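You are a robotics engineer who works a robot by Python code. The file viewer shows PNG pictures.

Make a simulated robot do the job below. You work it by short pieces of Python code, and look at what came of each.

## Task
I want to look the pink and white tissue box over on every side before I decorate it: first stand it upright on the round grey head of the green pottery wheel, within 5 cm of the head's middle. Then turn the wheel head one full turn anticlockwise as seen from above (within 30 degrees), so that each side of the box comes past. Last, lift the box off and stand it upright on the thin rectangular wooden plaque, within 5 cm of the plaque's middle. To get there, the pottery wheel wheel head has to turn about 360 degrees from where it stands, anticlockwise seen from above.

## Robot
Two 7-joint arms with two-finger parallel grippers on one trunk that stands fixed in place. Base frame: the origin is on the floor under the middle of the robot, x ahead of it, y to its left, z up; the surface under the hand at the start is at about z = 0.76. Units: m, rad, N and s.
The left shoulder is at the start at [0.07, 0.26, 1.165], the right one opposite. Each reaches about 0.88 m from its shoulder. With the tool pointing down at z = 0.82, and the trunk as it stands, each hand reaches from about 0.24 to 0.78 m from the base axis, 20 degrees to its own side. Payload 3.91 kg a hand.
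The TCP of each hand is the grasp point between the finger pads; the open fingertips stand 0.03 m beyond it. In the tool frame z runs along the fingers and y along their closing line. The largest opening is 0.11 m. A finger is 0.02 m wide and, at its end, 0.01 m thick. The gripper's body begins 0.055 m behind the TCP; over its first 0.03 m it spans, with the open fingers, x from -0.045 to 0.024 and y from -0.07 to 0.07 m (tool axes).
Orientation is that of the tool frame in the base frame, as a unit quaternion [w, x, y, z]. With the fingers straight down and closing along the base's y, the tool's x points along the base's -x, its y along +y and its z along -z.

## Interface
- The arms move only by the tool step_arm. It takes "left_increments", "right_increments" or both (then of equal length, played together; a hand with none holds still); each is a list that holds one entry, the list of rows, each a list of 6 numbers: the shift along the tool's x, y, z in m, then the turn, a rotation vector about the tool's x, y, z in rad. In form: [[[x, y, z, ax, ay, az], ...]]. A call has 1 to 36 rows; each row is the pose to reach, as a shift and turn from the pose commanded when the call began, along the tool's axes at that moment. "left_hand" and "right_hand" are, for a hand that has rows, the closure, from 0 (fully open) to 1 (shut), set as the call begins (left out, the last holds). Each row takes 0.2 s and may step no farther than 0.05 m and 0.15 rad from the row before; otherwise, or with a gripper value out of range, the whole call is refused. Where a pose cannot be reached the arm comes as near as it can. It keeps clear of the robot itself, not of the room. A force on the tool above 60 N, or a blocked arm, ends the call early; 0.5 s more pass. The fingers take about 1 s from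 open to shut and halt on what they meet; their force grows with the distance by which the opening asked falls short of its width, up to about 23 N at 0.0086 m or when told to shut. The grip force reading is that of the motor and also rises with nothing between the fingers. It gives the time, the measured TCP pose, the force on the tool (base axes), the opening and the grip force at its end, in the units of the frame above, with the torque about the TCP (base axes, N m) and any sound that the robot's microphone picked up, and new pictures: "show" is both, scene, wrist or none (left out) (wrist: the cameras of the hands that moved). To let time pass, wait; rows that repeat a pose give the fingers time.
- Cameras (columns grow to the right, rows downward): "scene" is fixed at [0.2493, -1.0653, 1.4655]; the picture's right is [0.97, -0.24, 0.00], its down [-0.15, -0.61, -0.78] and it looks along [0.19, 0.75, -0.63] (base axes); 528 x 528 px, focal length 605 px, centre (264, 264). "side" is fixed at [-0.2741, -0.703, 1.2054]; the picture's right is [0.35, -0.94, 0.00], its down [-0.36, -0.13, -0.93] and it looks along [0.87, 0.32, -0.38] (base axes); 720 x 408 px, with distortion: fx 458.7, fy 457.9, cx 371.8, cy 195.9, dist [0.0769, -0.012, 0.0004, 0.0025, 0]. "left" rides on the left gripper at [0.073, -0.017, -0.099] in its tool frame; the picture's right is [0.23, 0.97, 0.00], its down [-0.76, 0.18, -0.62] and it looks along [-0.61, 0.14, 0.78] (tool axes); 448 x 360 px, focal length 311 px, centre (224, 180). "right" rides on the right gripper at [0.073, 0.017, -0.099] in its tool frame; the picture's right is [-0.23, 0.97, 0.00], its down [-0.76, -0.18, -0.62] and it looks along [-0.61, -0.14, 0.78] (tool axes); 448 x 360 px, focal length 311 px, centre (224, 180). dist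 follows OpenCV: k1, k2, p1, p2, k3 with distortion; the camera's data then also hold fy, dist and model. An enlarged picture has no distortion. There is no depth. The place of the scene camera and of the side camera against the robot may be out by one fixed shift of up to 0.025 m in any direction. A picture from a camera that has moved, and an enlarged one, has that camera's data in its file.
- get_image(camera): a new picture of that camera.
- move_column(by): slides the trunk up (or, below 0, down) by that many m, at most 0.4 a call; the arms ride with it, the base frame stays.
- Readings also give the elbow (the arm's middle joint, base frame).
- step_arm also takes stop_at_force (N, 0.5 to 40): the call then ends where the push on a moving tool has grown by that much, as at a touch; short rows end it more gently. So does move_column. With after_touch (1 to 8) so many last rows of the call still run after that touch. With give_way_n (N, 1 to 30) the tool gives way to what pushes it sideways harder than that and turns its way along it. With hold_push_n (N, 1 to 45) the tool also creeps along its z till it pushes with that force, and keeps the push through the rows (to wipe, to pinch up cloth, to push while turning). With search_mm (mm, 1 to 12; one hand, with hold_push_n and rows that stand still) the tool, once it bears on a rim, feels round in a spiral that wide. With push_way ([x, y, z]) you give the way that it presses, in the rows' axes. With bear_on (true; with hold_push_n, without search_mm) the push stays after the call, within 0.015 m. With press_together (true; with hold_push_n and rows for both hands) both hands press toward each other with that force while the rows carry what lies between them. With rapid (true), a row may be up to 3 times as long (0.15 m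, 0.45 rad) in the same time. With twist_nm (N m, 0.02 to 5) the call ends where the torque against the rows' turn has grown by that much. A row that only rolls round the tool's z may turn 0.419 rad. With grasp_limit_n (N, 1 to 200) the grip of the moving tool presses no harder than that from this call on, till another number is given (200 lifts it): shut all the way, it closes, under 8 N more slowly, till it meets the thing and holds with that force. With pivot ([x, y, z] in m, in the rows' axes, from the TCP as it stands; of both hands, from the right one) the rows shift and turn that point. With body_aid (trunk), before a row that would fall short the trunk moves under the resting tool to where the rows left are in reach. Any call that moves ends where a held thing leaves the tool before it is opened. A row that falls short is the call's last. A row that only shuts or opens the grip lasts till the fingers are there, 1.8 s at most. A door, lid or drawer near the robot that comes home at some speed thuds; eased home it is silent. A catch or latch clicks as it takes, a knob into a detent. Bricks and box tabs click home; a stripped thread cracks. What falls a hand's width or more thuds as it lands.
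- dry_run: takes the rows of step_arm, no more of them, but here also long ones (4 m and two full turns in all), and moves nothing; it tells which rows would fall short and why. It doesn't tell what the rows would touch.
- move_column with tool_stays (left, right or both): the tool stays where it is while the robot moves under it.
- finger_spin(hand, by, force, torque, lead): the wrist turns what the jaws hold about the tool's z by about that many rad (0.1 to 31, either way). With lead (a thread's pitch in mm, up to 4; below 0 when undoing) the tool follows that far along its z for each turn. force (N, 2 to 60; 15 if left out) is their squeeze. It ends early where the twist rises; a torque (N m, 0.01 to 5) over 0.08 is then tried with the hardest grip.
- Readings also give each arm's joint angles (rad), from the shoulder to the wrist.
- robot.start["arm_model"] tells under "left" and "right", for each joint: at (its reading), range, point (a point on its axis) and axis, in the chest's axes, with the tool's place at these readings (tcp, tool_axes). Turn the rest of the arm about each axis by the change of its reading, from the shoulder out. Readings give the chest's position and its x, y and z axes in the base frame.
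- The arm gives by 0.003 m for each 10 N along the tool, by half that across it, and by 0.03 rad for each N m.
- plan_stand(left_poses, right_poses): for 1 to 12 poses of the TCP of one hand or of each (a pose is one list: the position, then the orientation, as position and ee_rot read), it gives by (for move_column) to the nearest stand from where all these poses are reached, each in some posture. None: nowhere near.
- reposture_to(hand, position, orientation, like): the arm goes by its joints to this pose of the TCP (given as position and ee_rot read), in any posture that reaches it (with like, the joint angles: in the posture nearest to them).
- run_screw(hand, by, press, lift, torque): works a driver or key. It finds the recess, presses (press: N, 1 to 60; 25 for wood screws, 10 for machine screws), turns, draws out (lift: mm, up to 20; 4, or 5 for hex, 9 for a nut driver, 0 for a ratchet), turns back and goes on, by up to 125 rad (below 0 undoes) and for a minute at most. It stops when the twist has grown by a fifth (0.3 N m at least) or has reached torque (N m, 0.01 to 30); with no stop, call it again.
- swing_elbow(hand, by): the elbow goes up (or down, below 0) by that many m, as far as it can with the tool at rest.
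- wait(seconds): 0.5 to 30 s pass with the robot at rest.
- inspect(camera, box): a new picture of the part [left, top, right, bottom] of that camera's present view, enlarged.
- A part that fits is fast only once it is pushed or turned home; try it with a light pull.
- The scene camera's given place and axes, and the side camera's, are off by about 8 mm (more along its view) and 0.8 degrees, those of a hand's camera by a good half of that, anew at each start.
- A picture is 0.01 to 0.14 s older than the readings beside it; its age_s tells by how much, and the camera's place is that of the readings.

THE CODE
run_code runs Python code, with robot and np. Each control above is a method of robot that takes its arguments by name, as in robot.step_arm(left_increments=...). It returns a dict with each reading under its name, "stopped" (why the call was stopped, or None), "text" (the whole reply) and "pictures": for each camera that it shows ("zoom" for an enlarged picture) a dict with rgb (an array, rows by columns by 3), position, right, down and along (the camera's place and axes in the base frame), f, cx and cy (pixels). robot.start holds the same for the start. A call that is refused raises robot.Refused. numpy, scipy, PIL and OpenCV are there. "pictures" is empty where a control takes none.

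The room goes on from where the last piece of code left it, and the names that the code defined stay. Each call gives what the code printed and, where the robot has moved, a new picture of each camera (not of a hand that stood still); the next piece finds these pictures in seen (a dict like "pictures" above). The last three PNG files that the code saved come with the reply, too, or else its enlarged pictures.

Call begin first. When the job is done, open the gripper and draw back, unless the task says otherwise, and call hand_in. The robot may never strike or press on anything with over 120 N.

Request:
begin()

```text
The code runs in /workdir/runs/start0.
time: 0.0
left_position: [0.5239, -0.0261, 1.0652]
left_ee_rot: [0.0, 0.0, 1.0, 0.0]
left_force: [0.7, -0.8, 0.0]
left_moment: [0.0, -0.01, -0.05]
left_gripper_width: 0.11
left_gripper_force: 0.0
left_joint angles: [2.306, -0.188, -2.246, 1.447, -0.81, 0.808, -3.009]
left_elbow: [0.3569, 0.1668, 1.3956]
right_position: [0.3494, -0.5274, 1.1272]
right_ee_rot: [0.0, 0.0, 1.0, 0.0]
right_force: [0.7, 0.3, -0.6]
right_moment: [0.0, 0.05, -0.04]
right_gripper_width: 0.1101
right_gripper_force: 0.0
right_joint angles: [0.003, 2.313, 0.016, 1.998, -1.223, 0.668, 2.124]
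right_elbow: [0.0987, -0.5374, 1.4211]
trunk travel left (down, up): [-0.675, 0.265]
chest position: [-0.0005, -0.0011, 1.1648]
chest axes: [[1.0, 0.0, -0.0001], [0.0, 1.0, 0.0003], [0.0001, -0.0003, 1.0]]
at 0 s; pictures: scene, right, left, side
```

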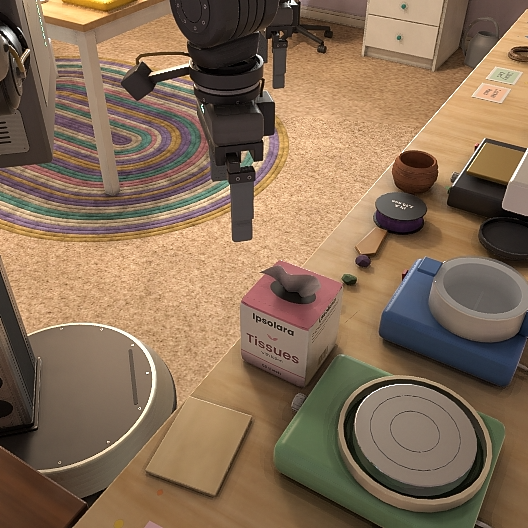

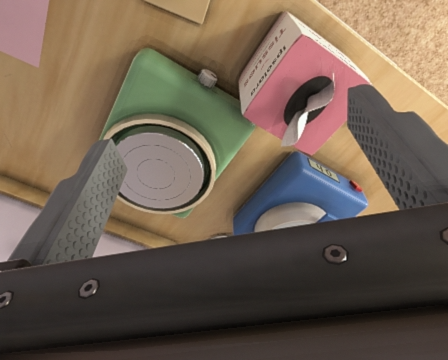

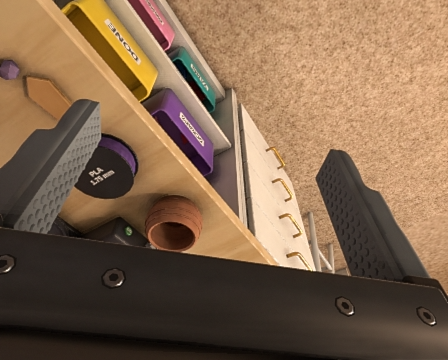

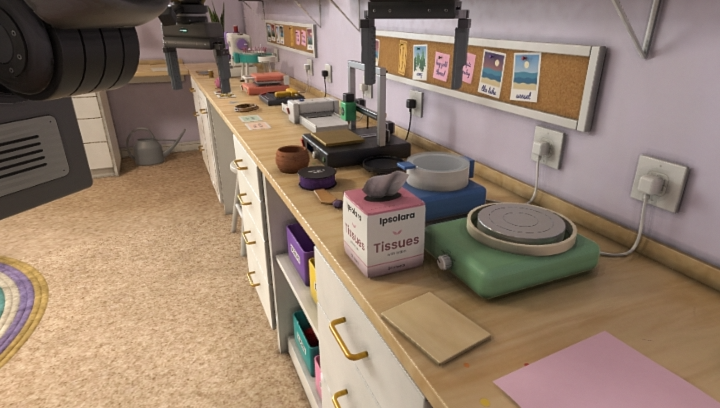

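```python
import numpy as np, cv2
from PIL import Image
print(robot.start.keys())
print(robot.start['arm_model'])
for k,v in robot.start['pictures'].items():
    print(k,{a:b for a,b in v.items() if a!='rgb'})
r=robot.inspect(camera='scene',box=[230,240,528,528])
r=robot.inspect(camera='side',box=[330,150,620,330])
r=robot.inspect(camera='right',box=[90,0,380,230])
```

```text
dict_keys(['stopped', 'text', 'time', 'left_position', 'left_ee_rot', 'left_force', 'left_moment', 'left_gripper_width', 'left_gripper_force', 'left_joint angles', 'left_elbow', 'right_position', 'right_ee_rot', 'right_force', 'right_moment', 'right_gripper_width', 'right_gripper_force', 'right_joint angles', 'right_elbow', 'trunk travel left (down, up)', 'chest position', 'chest axes', 'pictures', 'arm_model'])
{'left': {'at': [2.30628, -0.18867, -2.24659, 1.4474, -0.80948, 0.80861, -3.00825], 'range': [[-1.15192, 2.96706], [-0.40143, 2.56563], [-2.56563, 2.56563], [0.03491, 2.51327], [-1.46608, 1.46608], [-2.00713, 2.00713], [-3.00197, 3.00197]], 'point': [[0.0698, 0.1881, 0.0], [0.0698, 0.2605, 0.0], [0.1525, 0.2392, 0.0749], [0.3551, 0.1658, 0.2321], [0.4688, -0.0189, 0.144], [0.5244, -0.0264, 0.0904], [0.5244, -0.0264, 0.0354]], 'axis': [[0.0, -1.0, 0.0003], [-0.6711, 0.0002, 0.7414], [-0.7282, 0.1873, -0.6593], [0.6105, 0.6143, -0.4999], [-0.6844, 0.0916, -0.7234], [0.1327, 0.9912, -0.0001], [-0.0001, 0.0001, 1.0]], 'slides': [False, False, False, False, False, False, False], 'tcp': [0.5244, -0.0264, -0.0996], 'tool_axes': [[-1.0, -0.0002, -0.0001], [-0.0002, 1.0, -0.0001], [0.0001, -0.0001, -1.0]]}, 'right': {'at': [0.00279, 2.31169, 0.01536, 1.99805, -1.22382, 0.66898, 2.12476], 'range': [[-1.15192, 2.96706], [-0.40143, 2.56563], [-2.56563, 2.56563], [0.03491, 2.51327], [-1.46608, 1.46608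], [-2.00713, 2.00713], [-3.00197, 3.00197]], 'point': [[0.0698, -0.1875, 0.0001], [0.0698, -0.2598, 0.0002], [0.0696, -0.3436, 0.0768], [0.1001, -0.5387, 0.2561], [0.3242, -0.4862, 0.2134], [0.3495, -0.5271, 0.1526], [0.3495, -0.5271, 0.0976]], 'axis': [[0.0, -1.0, 0.0003], [-1.0, 0.0, -0.0029], [-0.002, -0.7377, 0.6752], [-0.0175, 0.6751, 0.7375], [0.4126, -0.667, 0.6204], [0.8505, 0.526, -0.0001], [0.0, -0.0002, -1.0]], 'slides': [False, False, False, False, False, False, False], 'tcp': [0.3496, -0.5272, -0.0374], 'tool_axes': [[-1.0, 0.0001, 0.0], [0.0001, 1.0, -0.0002], [0.0, -0.0002, -1.0]]}}
scene {'position': array([ 0.2493, -1.0653,  1.4655]), 'right': array([ 0.9704, -0.2417,  0.    ]), 'down': array([-0.1523, -0.6115, -0.7764]), 'along': array([ 0.1877,  0.7534, -0.6302]), 'f': 605.0, 'cx': 264.0, 'cy': 264.0, 'age_s': 0.05}
right {'position': array([ 0.2762, -0.5102,  1.2253]), 'right': array([2.277e-01, 9.737e-01, 7.000e-04]), 'down': array([ 0.763 , -0.1788,  0.6212]), 'along': array([ 0.6049, -0.141 , -0.7836]), 'f': 311.2, 'cx': 224.0, 'cy': 180.0, 'age_s': 0.051}
left {'position': array([ 0.4507, -0.0446,  1.1645]), 'right': array([-2.281e-01,  9.736e-01,  4.000e-04]), 'down': array([0.7612, 0.1781, 0.6236]), 'along': array([ 0.6071,  0.1426, -0.7817]), 'f': 311.2, 'cx': 224.0, 'cy': 180.0, 'age_s': 0.029}
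side {'position': array([-0.2741, -0.703 ,  1.2054]), 'right': array([ 0.3497, -0.9369,  0.    ]), 'down': array([-0.3558, -0.1328, -0.9251]), 'along': array([ 0.8667,  0.3235, -0.3798]), 'f': 458.7, 'cx': 371.8, 'cy': 195.9, 'fy': 457.9, 'dist': array([ 0.0769, -0.012 ,  0.0004,  0.0025,  0.    ]), 'model': 'radial', 'age_s': 0.022}
at 0 s; pictures: 002_zoom.png, 003_zoom.png, 004_zoom.png
```

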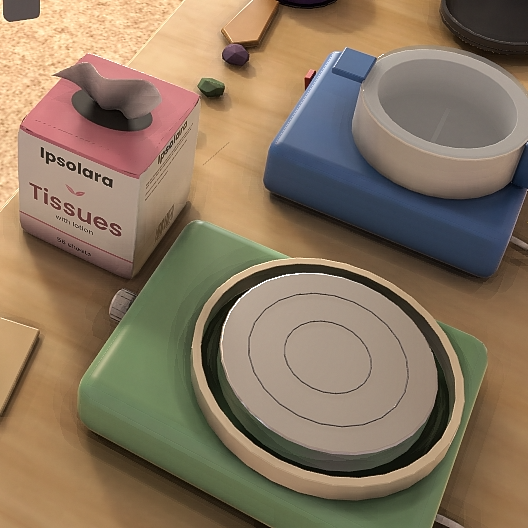

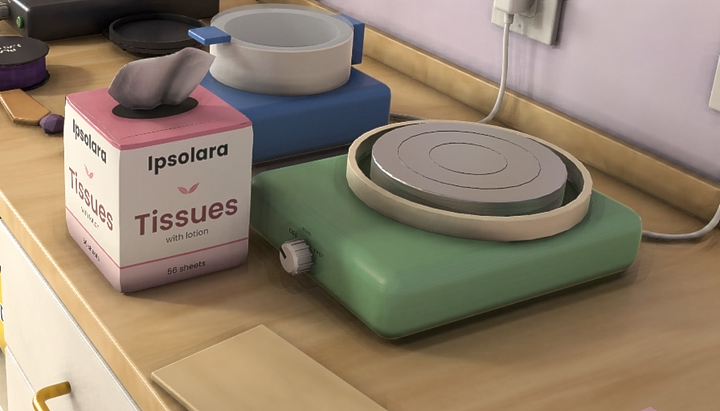

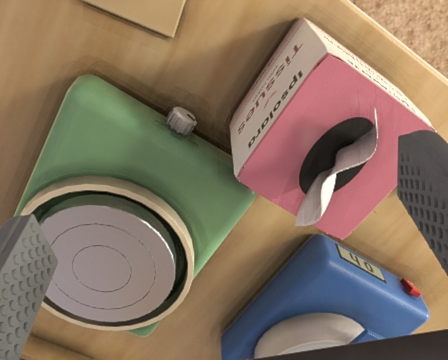

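```python
from scipy.spatial.transform import Rotation as Rot
from scipy.optimize import least_squares
def ray(p,u,v):
    if 'dist' in p and p['dist'] is not None and np.any(p['dist']):
        K=np.array([[p['f'],0,p['cx']],[0,p.get('fy',p['f']),p['cy']],[0,0,1]])
        x,y=cv2.undistortPoints(np.array([[[u,v]]],float),K,np.array(p['dist'])).ravel()
    else:
        x=(u-p['cx'])/p['f']; y=(v-p['cy'])/p.get('fy',p['f'])
    d=np.array(p['along'])+x*np.array(p['right'])+y*np.array(p['down'])
    return np.array(p['position']),d/np.linalg.norm(d)
def onz(p,u,v,z):
    o,d=ray(p,u,v); return o+d*(z-o[2])/d[2]
def proj(p,X):
    X=np.atleast_2d(X)-p['position']
    c=np.stack([X@p['right'],X@p['down'],X@p['along']],1)
    if 'dist' in p and p['dist'] is not None and np.any(p['dist']):
        K=np.array([[p['f'],0,p['cx']],[0,p.get('fy',p['f']),p['cy']],[0,0,1]])
        return cv2.projectPoints(c,np.zeros(3),np.zeros(3),K,np.array(p['dist']))[0].reshape(-1,2)
    return np.stack([p['cx']+p['f']*c[:,0]/c[:,2],p['cy']+p.get('fy',p['f'])*c[:,1]/c[:,2]],1)
def tri(*obs):
    A=np.zeros((3,3));b=np.zeros(3);rs=[]
    for p,u,v in obs:
        o,d=ray(p,u,v);M=np.eye(3)-np.outer(d,d);A+=M;b+=M@o;rs.append((o,M))
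    X=np.linalg.solve(A,b)
    return X.round(4),[round(float(np.linalg.norm(M@(X-o))),4) for o,M in rs]
def zoom(cam,box):
    return robot.inspect(camera=cam,box=box)['pictures']['zoom']
zs=zoom('scene',[230,240,528,528]); zd=zoom('side',[330,150,620,330]); zr=zoom('right',[90,0,380,230])
for z in (zs,zd,zr): print({a:b for a,b in z.items() if a!='rgb'}, z['rgb'].shape)
# box top corners
print('A (near robot, -y)',tri((zs,19,124),(zd,120,147),(zr,329,54)))
print('B',tri((zs,150,175),(zd,252,122),(zr,238,179)))
print('C',tri((zs,199,95),(zr,342,239)))
print('D',tri((zs,84,54),(zd,66,95)))
print('A bottom',tri((zs,21,230),(zd,122,293),(zr,301,16)))
print('B bottom',tri((zs,133,279),(zd,247,262),(zr,230,125)))
print('head centre',tri((zs,328,357),(zd,468,158),(zr,101,268)))
print('plaque corner',tri((zs,39,329),(zd,263,324),(zr,174,37)))
print('knob',tri((zs,120,304),(zd,294,258),(zr,181,120)))
```

```text
{'position': array([ 0.2493, -1.0653,  1.4655]), 'right': array([ 0.9704, -0.2417,  0.    ]), 'down': array([-0.1523, -0.6115, -0.7764]), 'along': array([ 0.1877,  0.7534, -0.6302]), 'f': 1072.0, 'cx': 60.2, 'cy': 60.2, 'age_s': 0.05} (528, 528, 3)
{'position': array([-0.2741, -0.703 ,  1.2054]), 'right': array([ 0.3497, -0.9369,  0.    ]), 'down': array([-0.3558, -0.1328, -0.9251]), 'along': array([ 0.8667,  0.3235, -0.3798]), 'f': 1052.0, 'cx': 130.2, 'cy': 105.3, 'age_s': 0.022} (411, 720, 3)
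{'position': array([ 0.2762, -0.5102,  1.2253]), 'right': array([2.277e-01, 9.737e-01, 7.000e-04]), 'down': array([ 0.763 , -0.1788,  0.6212]), 'along': array([ 0.6049, -0.141 , -0.7836]), 'f': 480.8, 'cx': 207.0, 'cy': 278.1, 'age_s': 0.051} (360, 448, 3)
A (near robot, -y) (array([ 0.3702, -0.4522,  0.8915]), [0.0026, 0.0032, 0.0017])
B (array([ 0.4509, -0.528 ,  0.8882]), [0.0032, 0.0037, 0.0041])
C (array([ 0.5187, -0.4515,  0.8924]), [0.0002, 0.0002])
D (array([ 0.4409, -0.3806,  0.894 ]), [0.0011, 0.0011])
A bottom (array([ 0.3694, -0.4525,  0.7689]), [0.0027, 0.0039, 0.0026])
B bottom (array([ 0.4468, -0.5295,  0.7702]), [0.0036, 0.0052, 0.0029])
head centre (array([ 0.5342, -0.6833,  0.8455]), [0.002, 0.0064, 0.0049])
plaque corner (array([ 0.3599, -0.5622,  0.7737]), [0.0038, 0.0064, 0.0036])
knob (array([ 0.4225, -0.571 ,  0.796 ]), [0.0039, 0.0057, 0.0031])
at 0 s; pictures: 005_zoom.png, 006_zoom.png, 007_zoom.png
```

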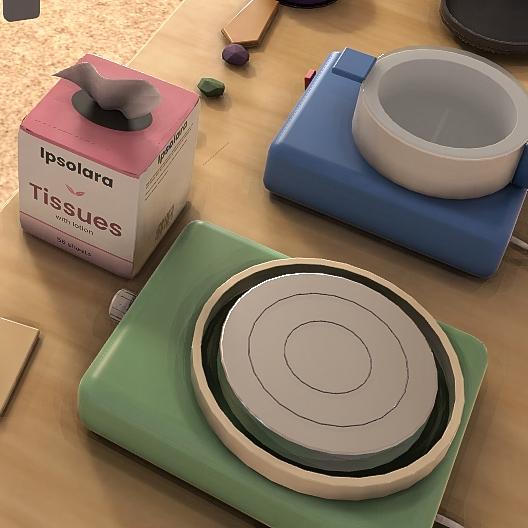

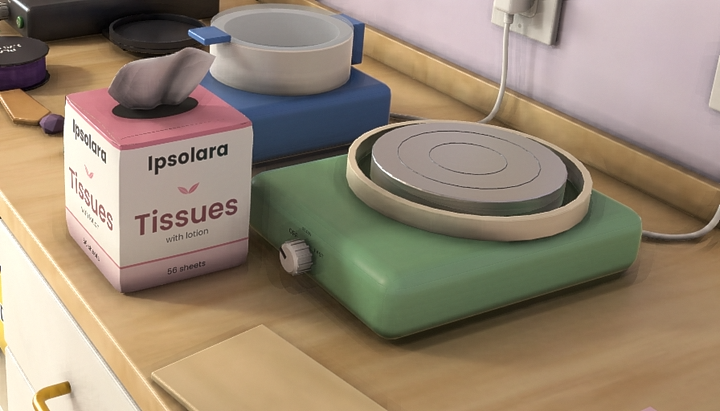

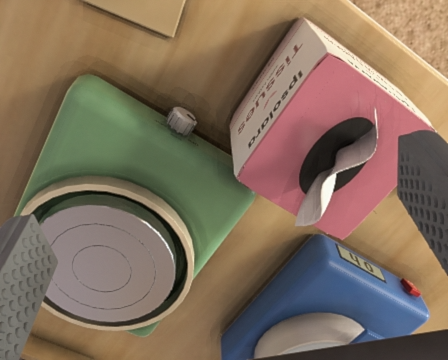

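```python
def q2R(q): return Rot.from_quat([q[1],q[2],q[3],q[0]])
def R2q(R):
    q=R.as_quat(); return [q[3],q[0],q[1],q[2]]
R0=q2R([0,0,1,0])
def down(yaw_deg): return Rot.from_euler('z',yaw_deg,degrees=True)*R0
S={'last':robot.start}
def cur():
    l=S['last']; return np.array(l['right_position']),q2R(l['right_ee_rot'])
def rows_for(poses,base=None):
    p0,Ra=base if base else cur()
    return [list(map(float,np.r_[Ra.inv().apply(np.array(p)-p0),(Ra.inv()*R).as_rotvec()])) for p,R in poses]
def interp(p0,Ra,p1,Rb,ds=0.03,da=0.1):
    rv=(Ra.inv()*Rb).as_rotvec()
    n=max(1,int(np.ceil(max(np.linalg.norm(np.array(p1)-p0)/ds,np.linalg.norm(rv)/da))))
    return [(p0+(np.array(p1)-p0)*i/n,Ra*Rot.from_rotvec(rv*i/n)) for i in range(1,n+1)]
def rep(r):
    p=np.array(r['right_position']);R=q2R(r['right_ee_rot'])
    print('t',r['time'],'stop',r['stopped'],'p',p,'z',R.apply([0,0,1]).round(3),'y',R.apply([0,1,0]).round(3),'F',r['right_force'],'M',r['right_moment'],'w',r['right_gripper_width'],r['right_gripper_force'],'\n   q',r['right_joint angles'],'elb',r['right_elbow'],{k:v for k,v in r.items() if 'sound' in k})
def play(poses,quiet=False,**kw):
    r=robot.step_arm(right_increments=[rows_for(poses)],**kw); S['last']=r
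    if not quiet: rep(r)
    return r
def goto(p,R=None,ds=0.03,da=0.1,**kw):
    p0,Ra=cur()
    if R is None: R=Ra
    ps=interp(p0,Ra,p,R,ds,da)
    while len(ps)>36:
        r=play(ps[:36],**kw); ps=ps[36:]
        if r['stopped']: return r
    return play(ps,**kw)
def dry(poses):
    r=robot.dry_run(right_increments=[rows_for(poses)]); print(r['text']); return r
dry([([0.44,-0.455,1.08],down(-45)),([0.44,-0.455,0.885],down(-45)),([0.44,-0.455,1.02],down(-45)),([0.534,-0.683,1.02],down(-45)),([0.534,-0.683,0.96],down(-45)),([0.29,-0.58,1.02],down(-45)),([0.29,-0.58,0.885],down(-45))])
zoom('side',[425,240,475,280]);zoom('side',[455,190,595,265])
```

```text
right hand would fall short: row 1, 2, 3 (row 1: joint 7 at its end (1 is at the shoulder); short by 0.016 m and 0.105 rad; another posture of the arm reaches the last pose; with body_aid the robot looks for a place from which the rows are in reach)
at 0 s; pictures: scene, side, 009_zoom.png, 010_zoom.png
```

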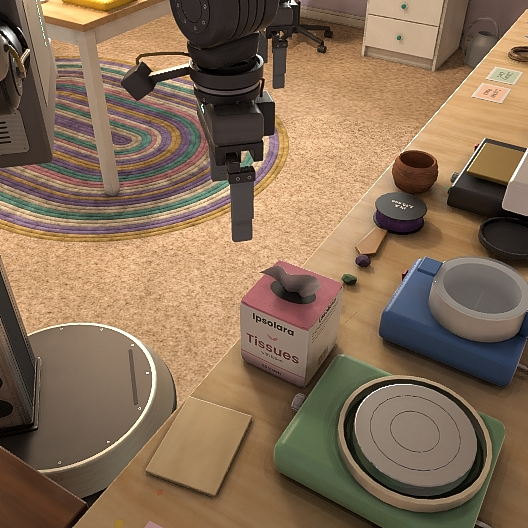

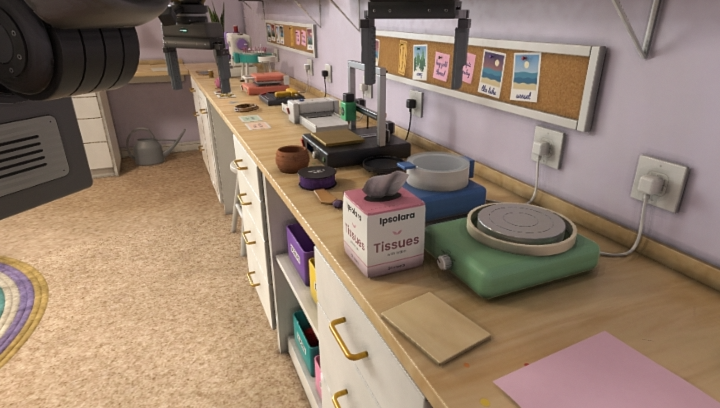

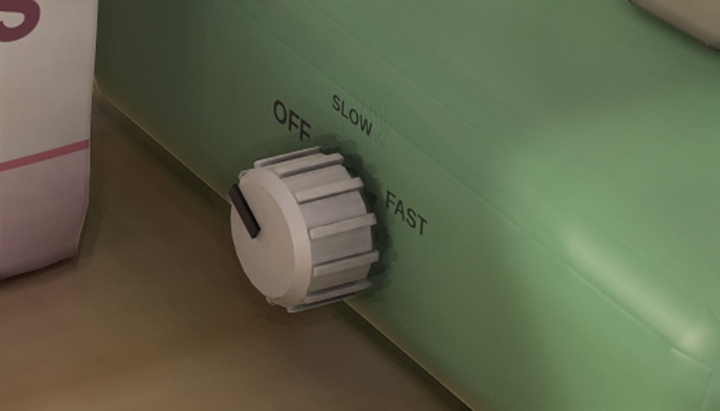

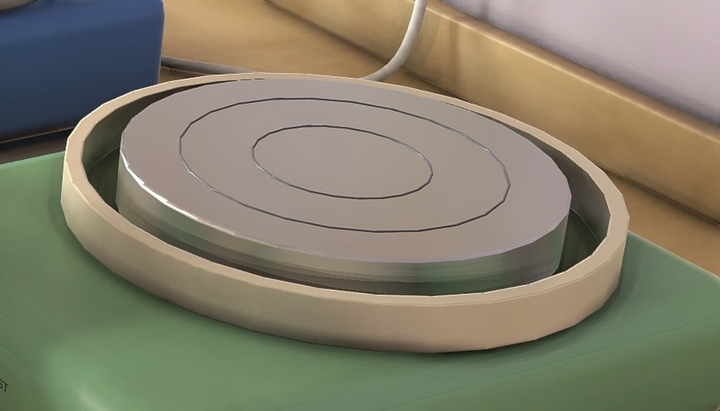

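```python
V={}
def snap(name,cam='right'):
    p=robot.get_image(camera=cam)['pictures'][cam]; V[name]=p; return p
def save(p,name,scale=2):
    Image.fromarray(p['rgb']).resize((p['rgb'].shape[1]*scale,p['rgb'].shape[0]*scale),Image.LANCZOS).save(name)
V['r0']=robot.start['pictures']['right']
goto([0.42,-0.455,1.06],down(0))
snap('a'); save(V['a'],'a.png')
goto([0.43,-0.47,1.06],down(45))
snap('b'); save(V['b'],'b.png')
goto([0.45,-0.47,1.06],down(135))
snap('c'); save(V['c'],'c.png')
```

```text
t 1.5 stop None p [ 0.4204 -0.4536  1.0582] z [-0.002 -0.002 -1.   ] y [-0.     1.    -0.002] F [0.0, 0.1, 0.0] M [0.03, 0.0, -0.01] w 0.1101 0.0 
   q [-0.372, 2.347, 0.26, 2.04, -1.019, 0.525, 2.445] elb [0.1956, -0.5236, 1.4069] {}
t 3.6 stop None p [ 0.4296 -0.4732  1.0622] z [ 0.002  0.005 -1.   ] y [-0.707  0.707  0.002] F [-0.9, 0.0, -0.1] M [0.04, 0.0, 0.01] w 0.1101 0.0 
   q [-0.377, 2.349, 0.223, 1.97, -1.011, 0.548, 1.59] elb [0.2003, -0.5262, 1.4039] {}
t 7.4 stop None p [ 0.4504 -0.4692  1.0583] z [ 0.  0. -1.] y [-0.706 -0.708  0.   ] F [-0.6, 1.0, 0.0] M [-0.03, -0.02, 0.02] w 0.1101 0.0 
   q [-0.456, 2.361, 0.293, 1.902, -1.035, 0.552, 0.003] elb [0.2161, -0.5186, 1.3999] {}
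at 7 s; pictures: scene, right, side, a.png, b.png, c.png
```

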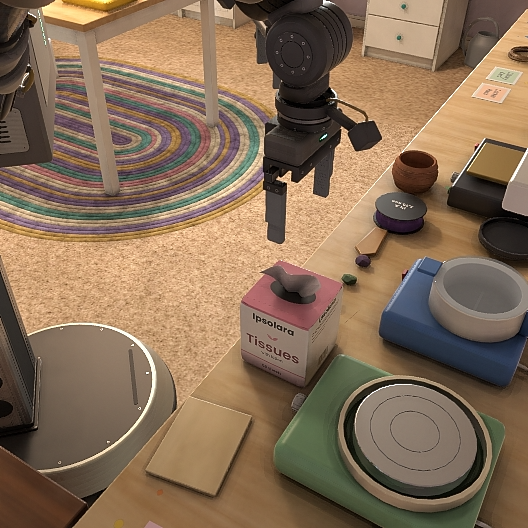

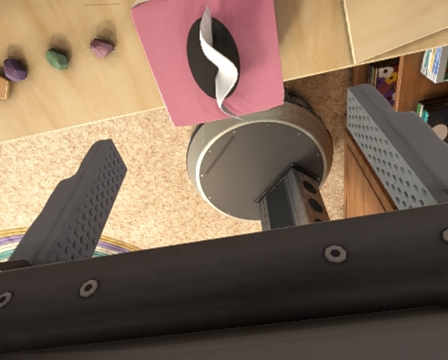

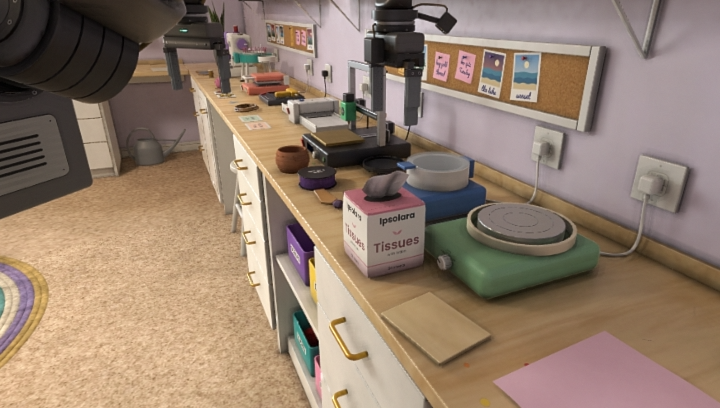

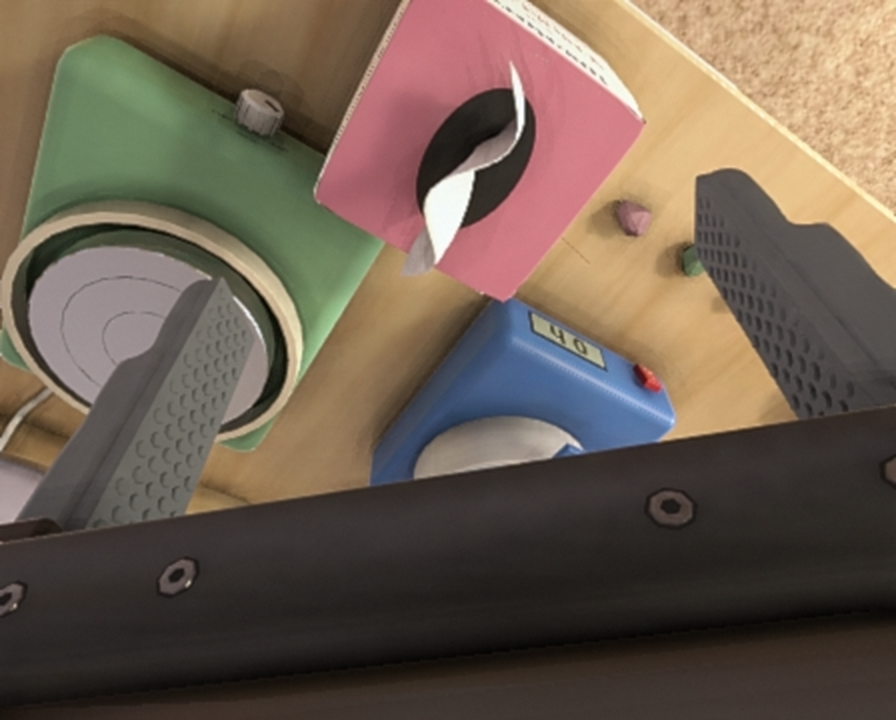

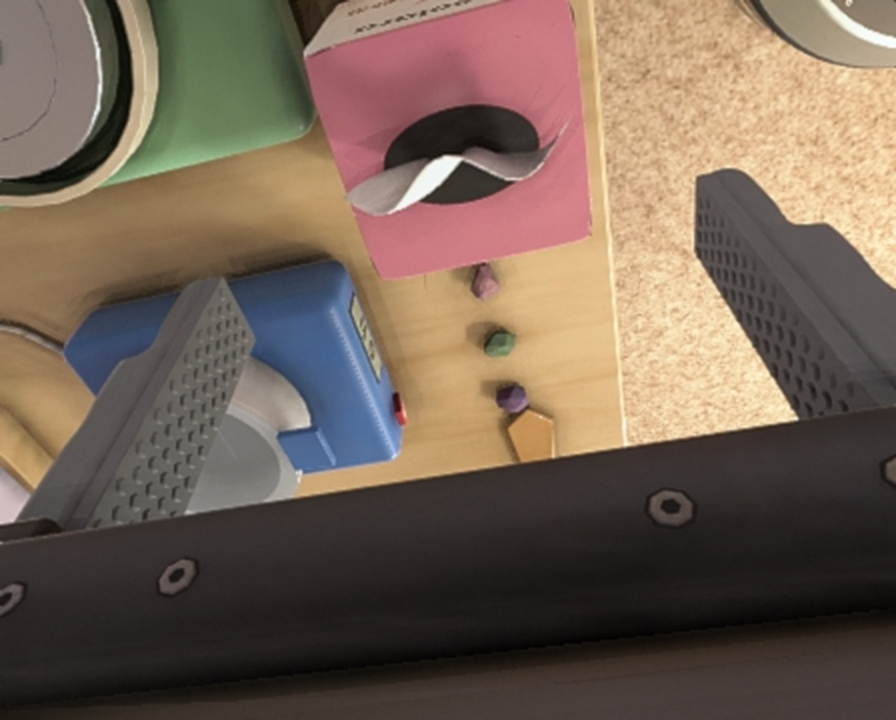

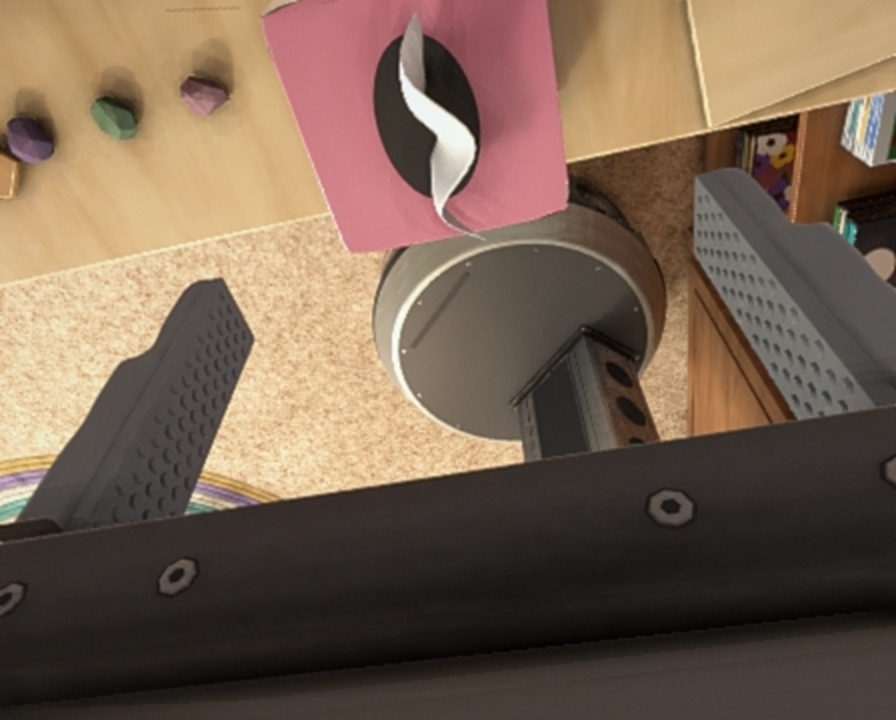

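```python
goto([0.475,-0.485,1.03],down(135))
snap('d'); save(V['d'],'d.png')
def h(n,u,v): return (V[n],u/2,v/2)
print('A',tri((V['r0'],90+329*290/448,54*290/448-1.5),h('c',567,208)))
print('B',tri(h('a',314,195),h('b',306,57)))
print('C',tri(h('a',505,301),h('b',382,279),h('c',262,17)))
print('D',tri(h('a',645,122),h('b',590,236),h('c',349,252)))
print('pink gem',tri(h('a',633,217),h('b',485,281),h('c',204,95)))
```

```text
t 8.3 stop None p [ 0.4762 -0.4841  1.0309] z [ 0.001 -0.003 -1.   ] y [-0.706 -0.708  0.001] F [0.2, -0.8, -0.6] M [-0.02, -0.01, 0.01] w 0.1101 0.1 
   q [-0.569, 2.368, 0.288, 1.799, -0.983, 0.532, -0.044] elb [0.2443, -0.5181, 1.3839] {}
A (array([ 0.3738, -0.4518,  0.8766]), [0.0033, 0.0033])
B (array([ 0.4506, -0.5279,  0.8783]), [0.0001, 0.0001])
C (array([ 0.5301, -0.4515,  0.8757]), [0.0014, 0.0017, 0.003])
D (array([ 0.4524, -0.3745,  0.8752]), [0.0005, 0.0019, 0.0024])
pink gem (array([ 0.5607, -0.3583,  0.7558]), [0.0012, 0.0017, 0.0027])
at 8 s; pictures: scene, right, side, d.png
```

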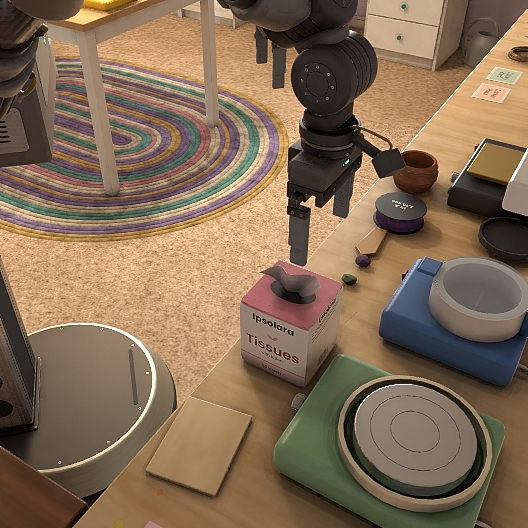

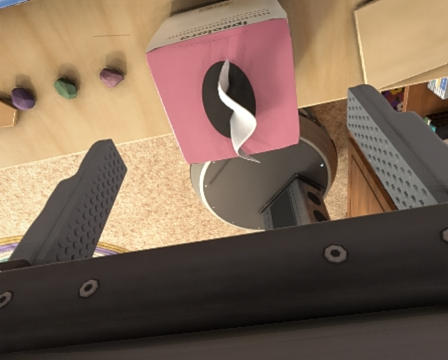

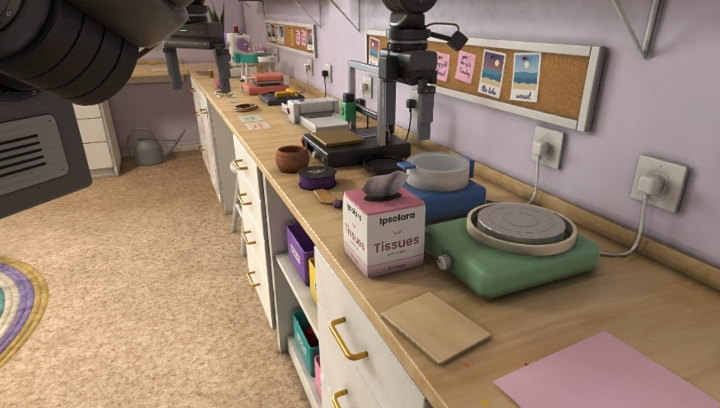

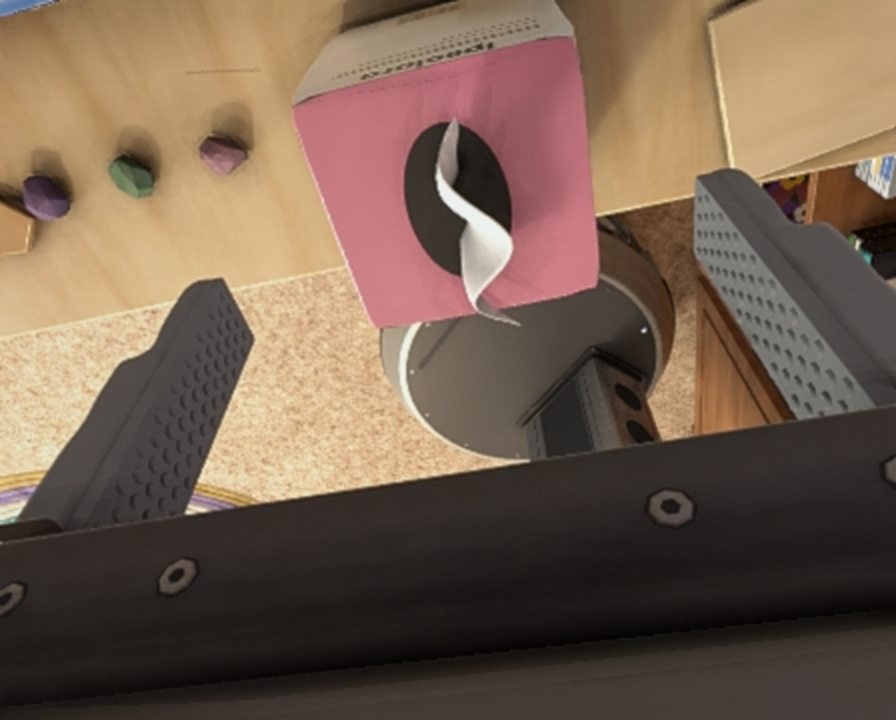

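```python
Z={}  # name -> (zoom picture, tool pos, tool rot, cam)
boxc=np.array([0.45,-0.452,0.885])
def grab(name,X=None,half=0.095,cam='right'):
    X=boxc if X is None else X
    p=snap(name,cam)
    uv=proj(p,X)[0]; d=(X-p['position'])@p['along']; hp=half*p['f']/d
    H,W=p['rgb'].shape[:2]
    b=[int(max(0,uv[0]-hp*W/H)),int(max(0,uv[1]-hp)),int(min(W,uv[0]+hp*W/H)),int(min(H,uv[1]+hp))]
    z=zoom(cam,b); Z[name]=(z,)+cur()+(cam,)
    return z
camT=np.array([0.073,0.017,-0.099])
def lookpose(R,X,dist,u=235,v=115):
    rt=np.array([-0.23,0.97,0]);dn=np.array([-0.76,-0.18,-0.62]);al=np.array([-0.61,-0.14,0.78])
    d=al+rt*(u-224)/311+dn*(v-180)/311; d/=np.linalg.norm(d)
    return X-R.apply(camT+d*dist)
grab('d')
cands={'e':(down(135)*Rot.from_euler('y',22,degrees=True),0.27),
       'f':(down(215)*Rot.from_euler('y',5,degrees=True),0.30),
       'g':(down(170)*Rot.from_euler('x',20,degrees=True),0.30),
       'h':(down(90)*Rot.from_euler('x',-15,degrees=True),0.30),
       'i':(down(45)*Rot.from_euler('y',20,degrees=True),0.27),
       'j':(down(0)*Rot.from_euler('y',-10,degrees=True),0.32)}
for k,(R,d) in cands.items(): print(k,lookpose(R,boxc,d).round(3),R.apply([0,0,1]).round(2))
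dry([(lookpose(R,boxc,d),R) for k,(R,d) in cands.items()])
```

```text
e [ 0.444 -0.447  1.034] [ 0.26 -0.26 -0.93]
f [ 0.49  -0.427  1.058] [ 0.07  0.05 -1.  ]
g [ 0.501 -0.522  1.042] [ 0.06  0.34 -0.94]
h [ 0.491 -0.514  1.048] [-0.26  0.   -0.97]
i [ 0.451 -0.449  1.035] [-0.24 -0.24 -0.94]
j [ 0.348 -0.448  1.056] [ 0.17  0.   -0.98]
every row is in reach
at 8 s; pictures: scene, side, 023_zoom.png
```

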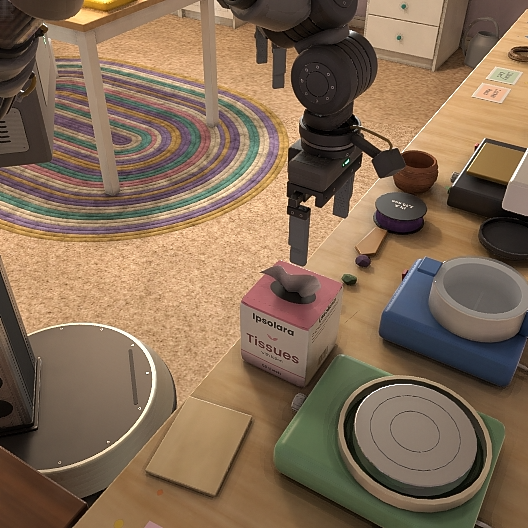

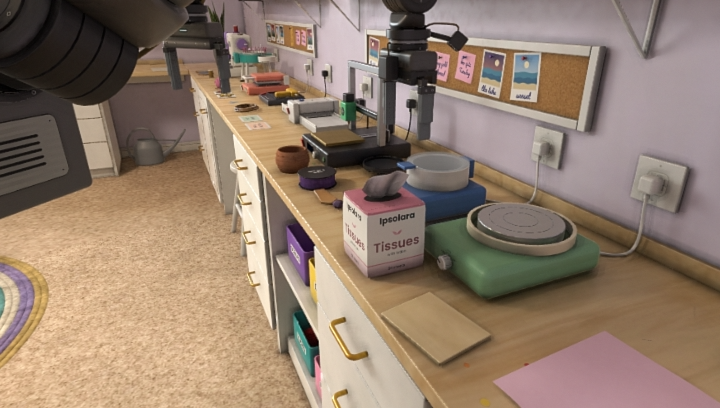

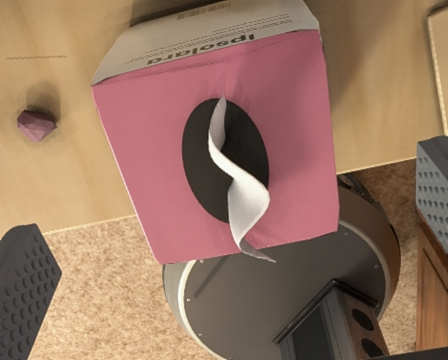

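```python
for k,(R,d) in cands.items():
    goto(lookpose(R,boxc,d),R,da=0.14,quiet=True)
    r=robot.wait(seconds=0.6); S['last']=r; rep(r)
    grab(k)
ims=[cv2.resize(Z[k][0]['rgb'],(448,360)) for k in 'efghij']
Image.fromarray(np.vstack([np.hstack(ims[:3]),np.hstack(ims[3:])])).save('m.png')
```

```text
t 10.0 stop None p [ 0.4424 -0.4461  1.0343] z [ 0.26  -0.268 -0.927] y [-0.711 -0.703  0.004] F [-0.7, 0.5, -0.1] M [0.05, 0.0, -0.01] w 0.1101 0.0 
   q [-0.483, 2.368, 0.398, 2.258, -1.084, 0.024, 0.358] elb [0.2266, -0.5158, 1.3983] {}
t 13.2 stop None p [ 0.4909 -0.428   1.0588] z [ 0.071  0.052 -0.996] y [ 0.578 -0.816 -0.001] F [0.9, 0.2, 0.3] M [0.02, 0.0, 0.0] w 0.1101 0.0 
   q [-0.534, 2.402, 0.379, 1.874, -0.929, 0.534, -1.283] elb [0.2416, -0.5077, 1.396] {}
t 15.6 stop None p [ 0.4992 -0.523   1.0413] z [ 0.059  0.337 -0.94 ] y [-0.164 -0.925 -0.342] F [-0.3, -1.1, 0.0] M [0.05, 0.01, 0.01] w 0.1101 0.1 
   q [-0.625, 2.21, 0.332, 1.48, -0.979, 0.834, -0.929] elb [0.2306, -0.5603, 1.3402] {}
t 19.0 stop None p [ 0.4922 -0.5132  1.0488] z [-0.261 -0.003 -0.965] y [-0.965  0.     0.261] F [-0.2, 0.3, -0.8] M [0.03, 0.01, 0.01] w 0.1101 0.1 
   q [-0.796, 2.519, 0.337, 1.372, -1.314, 0.843, 0.346] elb [0.3121, -0.4708, 1.363] {}
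t 21.4 stop None p [ 0.4508 -0.4485  1.0351] z [-0.236 -0.234 -0.943] y [-0.705  0.709  0.001] F [-0.2, 0.2, 0.5] M [0.04, 0.02, 0.0] w 0.1101 0.0 
   q [-0.744, 2.51, 0.527, 1.822, -1.351, 0.546, 1.592] elb [0.3033, -0.471, 1.3802] {}
t 24.0 stop None p [ 0.3477 -0.4481  1.054 ] z [ 0.171 -0.002 -0.985] y [-0.002  1.    -0.002] F [-0.9, 0.9, 0.3] M [0.02, 0.03, 0.0] w 0.1101 0.0 
   q [-0.049, 2.075, 0.253, 2.396, -1.201, 0.326, 2.576] elb [0.1084, -0.5903, 1.3543] {}
at 24 s; pictures: scene, right, side, m.png
```

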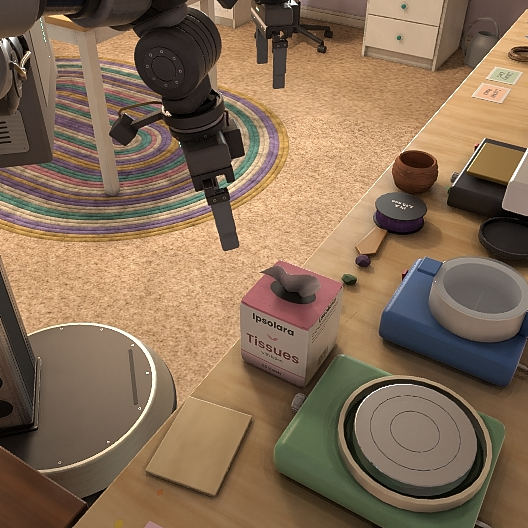

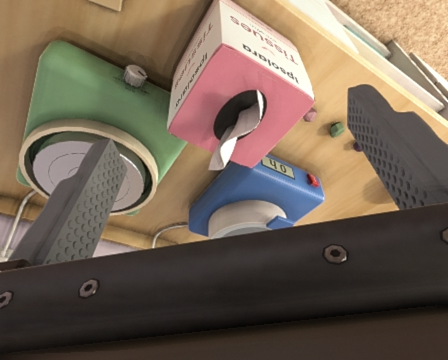

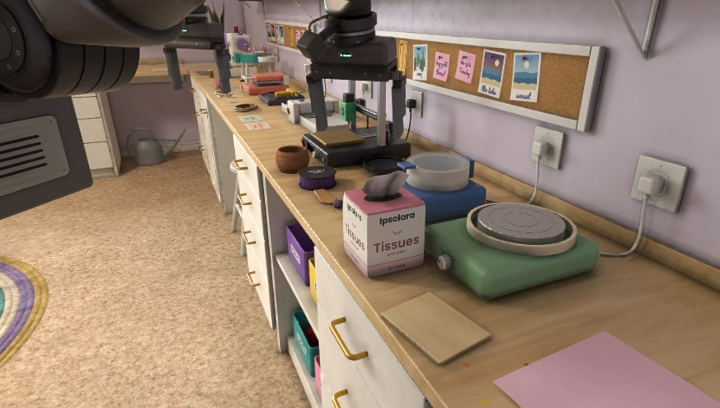

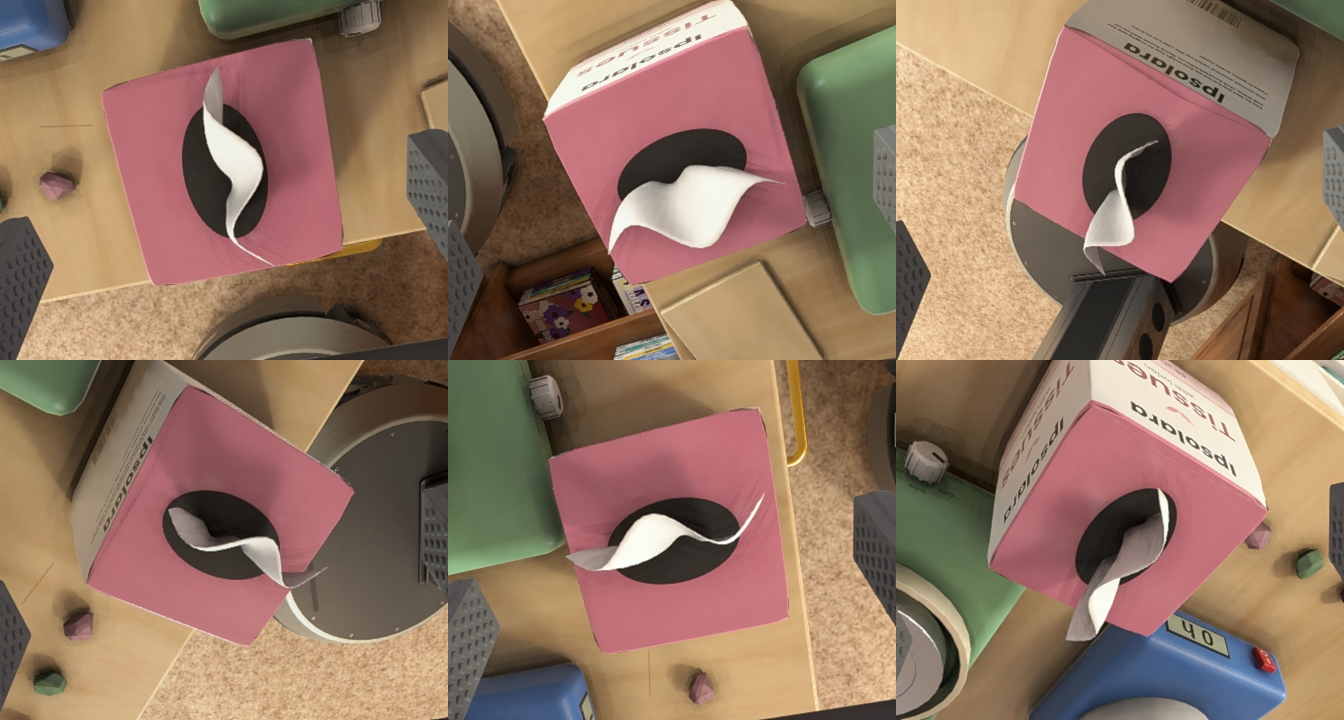

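```python
print([ (k,Z[k][0]['rgb'].shape) for k in Z])
obs={'d':dict(A=(338,231),B=(320,31),C=(93,87),D=(160,264),G=(37,124)),
'e':dict(A=(344,252),B=(314,39),C=(104,91),D=(151,286),G=(58,185)),
'f':dict(A=(628-448,284),B=(807-448,223),C=(748-448,26),D=(545-448,119)),
'g':dict(A=(1174-896,283),B=(1273-896,140),C=(1064-896,27),D=(1015-896,198)),
'h':dict(A=(354,490-360),B=(189,385-360),C=(87,583-360),D=(248,646-360),G=(79,625-360)),
'i':dict(A=(761-448,407-360),B=(550-448,458-360),C=(600-448,654-360),D=(789-448,618-360),G=(701-448,688-360)),
'j':dict(A=(1092-896,402-360),B=(989-896,567-360),C=(1148-896,637-360),D=(1267-896,511-360))}
def corr(p,Rt,dl):
    q=dict(p); dR=Rt*Rot.from_rotvec(dl[3:6])*Rt.inv()
    q['position']=np.array(p['position'])+Rt.apply(dl[:3])
    for a in ('right','down','along'): q[a]=dR.apply(p[a])
    return q
names='ABCDG'
X0=np.array([[0.3738,-0.4518,0.885],[0.4506,-0.5279,0.885],[0.5301,-0.4515,0.885],[0.4524,-0.3745,0.885],[0.56,-0.358,0.768]])
def res(x):
    dl=x[:6];X=x[6:].reshape(-1,3);out=[]
    for k,o in obs.items():
        z,p,R,_=Z[k];q=corr(z,R,dl);H,W=z['rgb'].shape[:2]
        for n,uv in o.items():
            out+=list((proj(q,X[names.index(n)])[0]-np.array(uv)*[W/448,H/360])/1.5)
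    return np.r_[out,dl[:3]/0.004,dl[3:]/0.007]
s=least_squares(res,np.r_[np.zeros(6),X0.ravel()])
print(np.sqrt(np.mean(s.fun**2)),s.x[:6].round(4));X=s.x[6:].reshape(-1,3);print(X.round(4))
print([np.linalg.norm(X[i]-X[(i+1)%4]).round(4) for i in range(4)])
print(np.sqrt(np.diag(np.linalg.inv(s.jac.T@s.jac))).round(4)); print(s.fun.round(1))
DL=s.x[:6]
```

```text
[('d', (360, 448, 3)), ('e', (360, 448, 3)), ('f', (360, 448, 3)), ('g', (360, 448, 3)), ('h', (360, 448, 3)), ('i', (360, 448, 3)), ('j', (360, 448, 3))]
0.6333501987760638 [-0.0003 -0.0027 -0.0005  0.0009 -0.0014 -0.0022]
[[ 0.3759 -0.4528  0.8822]
 [ 0.4521 -0.529   0.8832]
 [ 0.5285 -0.4527  0.8841]
 [ 0.4527 -0.3777  0.8837]
 [ 0.5576 -0.3621  0.767 ]]
[np.float64(0.1077), np.float64(0.108), np.float64(0.1067), np.float64(0.1074)]
[0.0019 0.0013 0.0032 0.0041 0.004  0.006  0.0009 0.0005 0.0009 0.0006
 0.001  0.0009 0.001  0.0006 0.0009 0.0006 0.001  0.0009 0.0018 0.0021
 0.004 ]
[-0.3 -0.2 -0.4 -0.3 -1.1 -0.2 -0.8  0.1 -0.1 -0.1 -0.4 -0.9 -1.1  0.4
 -1.2  0.4  2.2 -0.5 -0.1  0.1  1.2  0.5 -0.5  1.  -0.   1.1 -0.7 -0.2
 -0.5 -0.2  0.6  0.2  1.3 -0.2 -0.  -0.5  1.2  0.4  0.1 -0.5 -0.4  0.9
  0.3  0.3  0.1  0.  -0.5 -0.2 -0.3  0.   0.9 -0.9 -0.9 -0.5 -0.1 -0.2
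  0.9 -0.7  0.2  0.1 -0.4  0.   1.   0.6 -0.1 -0.7 -0.1  0.1 -0.2 -0.3]
at 24 s; pictures: none, as the robot has not moved
```

```python
def C(k): 
    z,p,R,_=Z[k]; return corr(z,R,DL)
hc=np.array([0.54,-0.683,0.84]); pl=np.array([0.29,-0.58,0.77])
views={'w1':(down(-20)*Rot.from_euler('y',0,degrees=True),hc,0.33,0.13),
'w2':(down(60)*Rot.from_euler('y',10,degrees=True),hc,0.30,0.13),
'p1':(down(60)*Rot.from_euler('y',15,degrees=True),pl,0.36,0.11),
'p2':(down(150)*Rot.from_euler('y',0,degrees=True),pl,0.38,0.11)}
for k,(R,X,d,hf) in views.items(): print(k,lookpose(R,X,d).round(3),R.apply([0,0,1]).round(2))
dry([(lookpose(R,X,d),R) for k,(R,X,d,hf) in views.items()])
ps=robot.start['pictures']['side']
for uv in [(720,287),(600,232),(500,186)]: print('backsplash foot',onz(ps,*uv,0.765).round(3))
for uv in [(440,406),(330,252)]: print('front edge',onz(ps,*uv,0.765).round(3))
print('tissue',tri((C('e'),215,68),(C('i'),567-448,557-360),(C('d'),223,96)),tri((C('e'),275,264),(C('i'),765-448,494-360),(C('d'),277,261)),tri((C('e'),262,165),(C('i'),660-448,515-360),(C('d'),268,200)))
```

```text
w1 [ 0.471 -0.653  1.035] [ 0.  0. -1.]
w2 [ 0.522 -0.709  1.016] [-0.09 -0.15 -0.98]
p1 [ 0.27  -0.601  1.007] [-0.13 -0.22 -0.97]
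p2 [ 0.371 -0.636  1.009] [ 0.  0. -1.]
every row is in reach
backsplash foot [ 0.56  -1.006  0.765]
backsplash foot [ 0.711 -0.843  0.765]
backsplash foot [ 0.914 -0.622  0.765]
front edge [ 0.144 -0.633  0.765]
front edge [ 0.433 -0.352  0.765]
tissue (array([ 0.4805, -0.4918,  0.9221]), [0.0009, 0.0002, 0.0008]) (array([ 0.4078, -0.4314,  0.911 ]), [0.0003, 0.0009, 0.0008]) (array([ 0.4406, -0.4671,  0.9304]), [0.002, 0.0016, 0.0005])
at 24 s; pictures: scene, side
```

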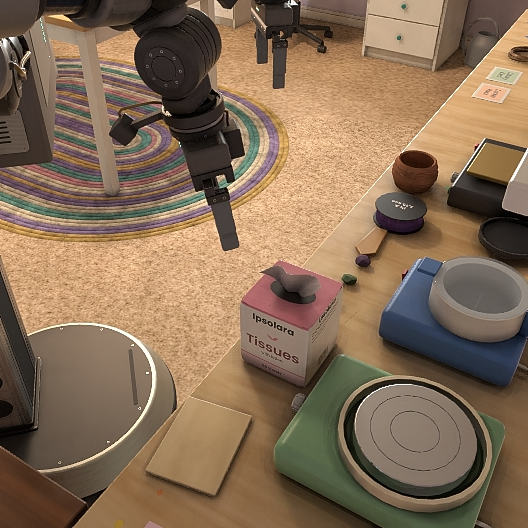

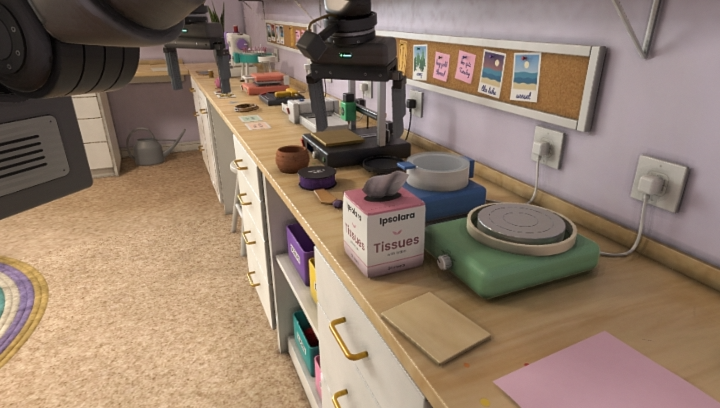

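```python
for k,(R,X,d,hf) in views.items():
    goto(lookpose(R,X,d),R,da=0.14,quiet=True)
    r=robot.wait(seconds=0.6); S['last']=r; rep(r)
    grab(k,X,hf)
print([(k,Z[k][0]['rgb'].shape) for k in views])
ims=[cv2.resize(Z[k][0]['rgb'],(672,540)) for k in views]
Image.fromarray(np.vstack([np.hstack(ims[:2]),np.hstack(ims[2:])])).save('m.png')
```

```text
t 26.8 stop None p [ 0.4685 -0.6531  1.0373] z [ 0.002 -0.    -1.   ] y [0.339 0.941 0.   ] F [0.1, -0.7, -0.5] M [-0.03, -0.01, -0.01] w 0.1101 0.0 
   q [-0.642, 2.262, 0.154, 1.269, -1.136, 0.688, 2.061] elb [0.241, -0.5499, 1.3399] {}
t 30.0 stop None p [ 0.5232 -0.7097  1.0159] z [-0.097 -0.152 -0.984] y [-0.863  0.505  0.007] F [0.6, -0.1, -0.5] M [0.0, 0.02, 0.04] w 0.1101 0.1 
   q [-0.976, 2.515, -0.222, 0.93, -0.628, 1.007, 0.897] elb [0.3374, -0.4869, 1.3085] {}
t 33.1 stop None p [ 0.2692 -0.5997  1.0061] z [-0.119 -0.222 -0.968] y [-0.867  0.499 -0.008] F [0.3, 1.3, -0.4] M [-0.01, 0.0, 0.03] w 0.1101 0.1 
   q [-0.07, 2.334, -0.456, 2.192, -0.949, 0.225, 1.079] elb [0.1147, -0.5446, 1.4163] {}
t 36.6 stop None p [ 0.3715 -0.6377  1.0086] z [-0.004  0.001 -1.   ] y [-0.502 -0.865  0.001] F [0.0, 0.8, 0.9] M [0.02, -0.05, -0.01] w 0.1101 0.1 
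   q [-0.291, 2.327, -0.4, 1.752, -0.691, 0.581, -0.63] elb [0.1709, -0.5464, 1.398] {}
[('w1', (360, 448, 3)), ('w2', (360, 448, 3)), ('p1', (360, 448, 3)), ('p2', (360, 448, 3))]
at 37 s; pictures: scene, right, side, m.png
```

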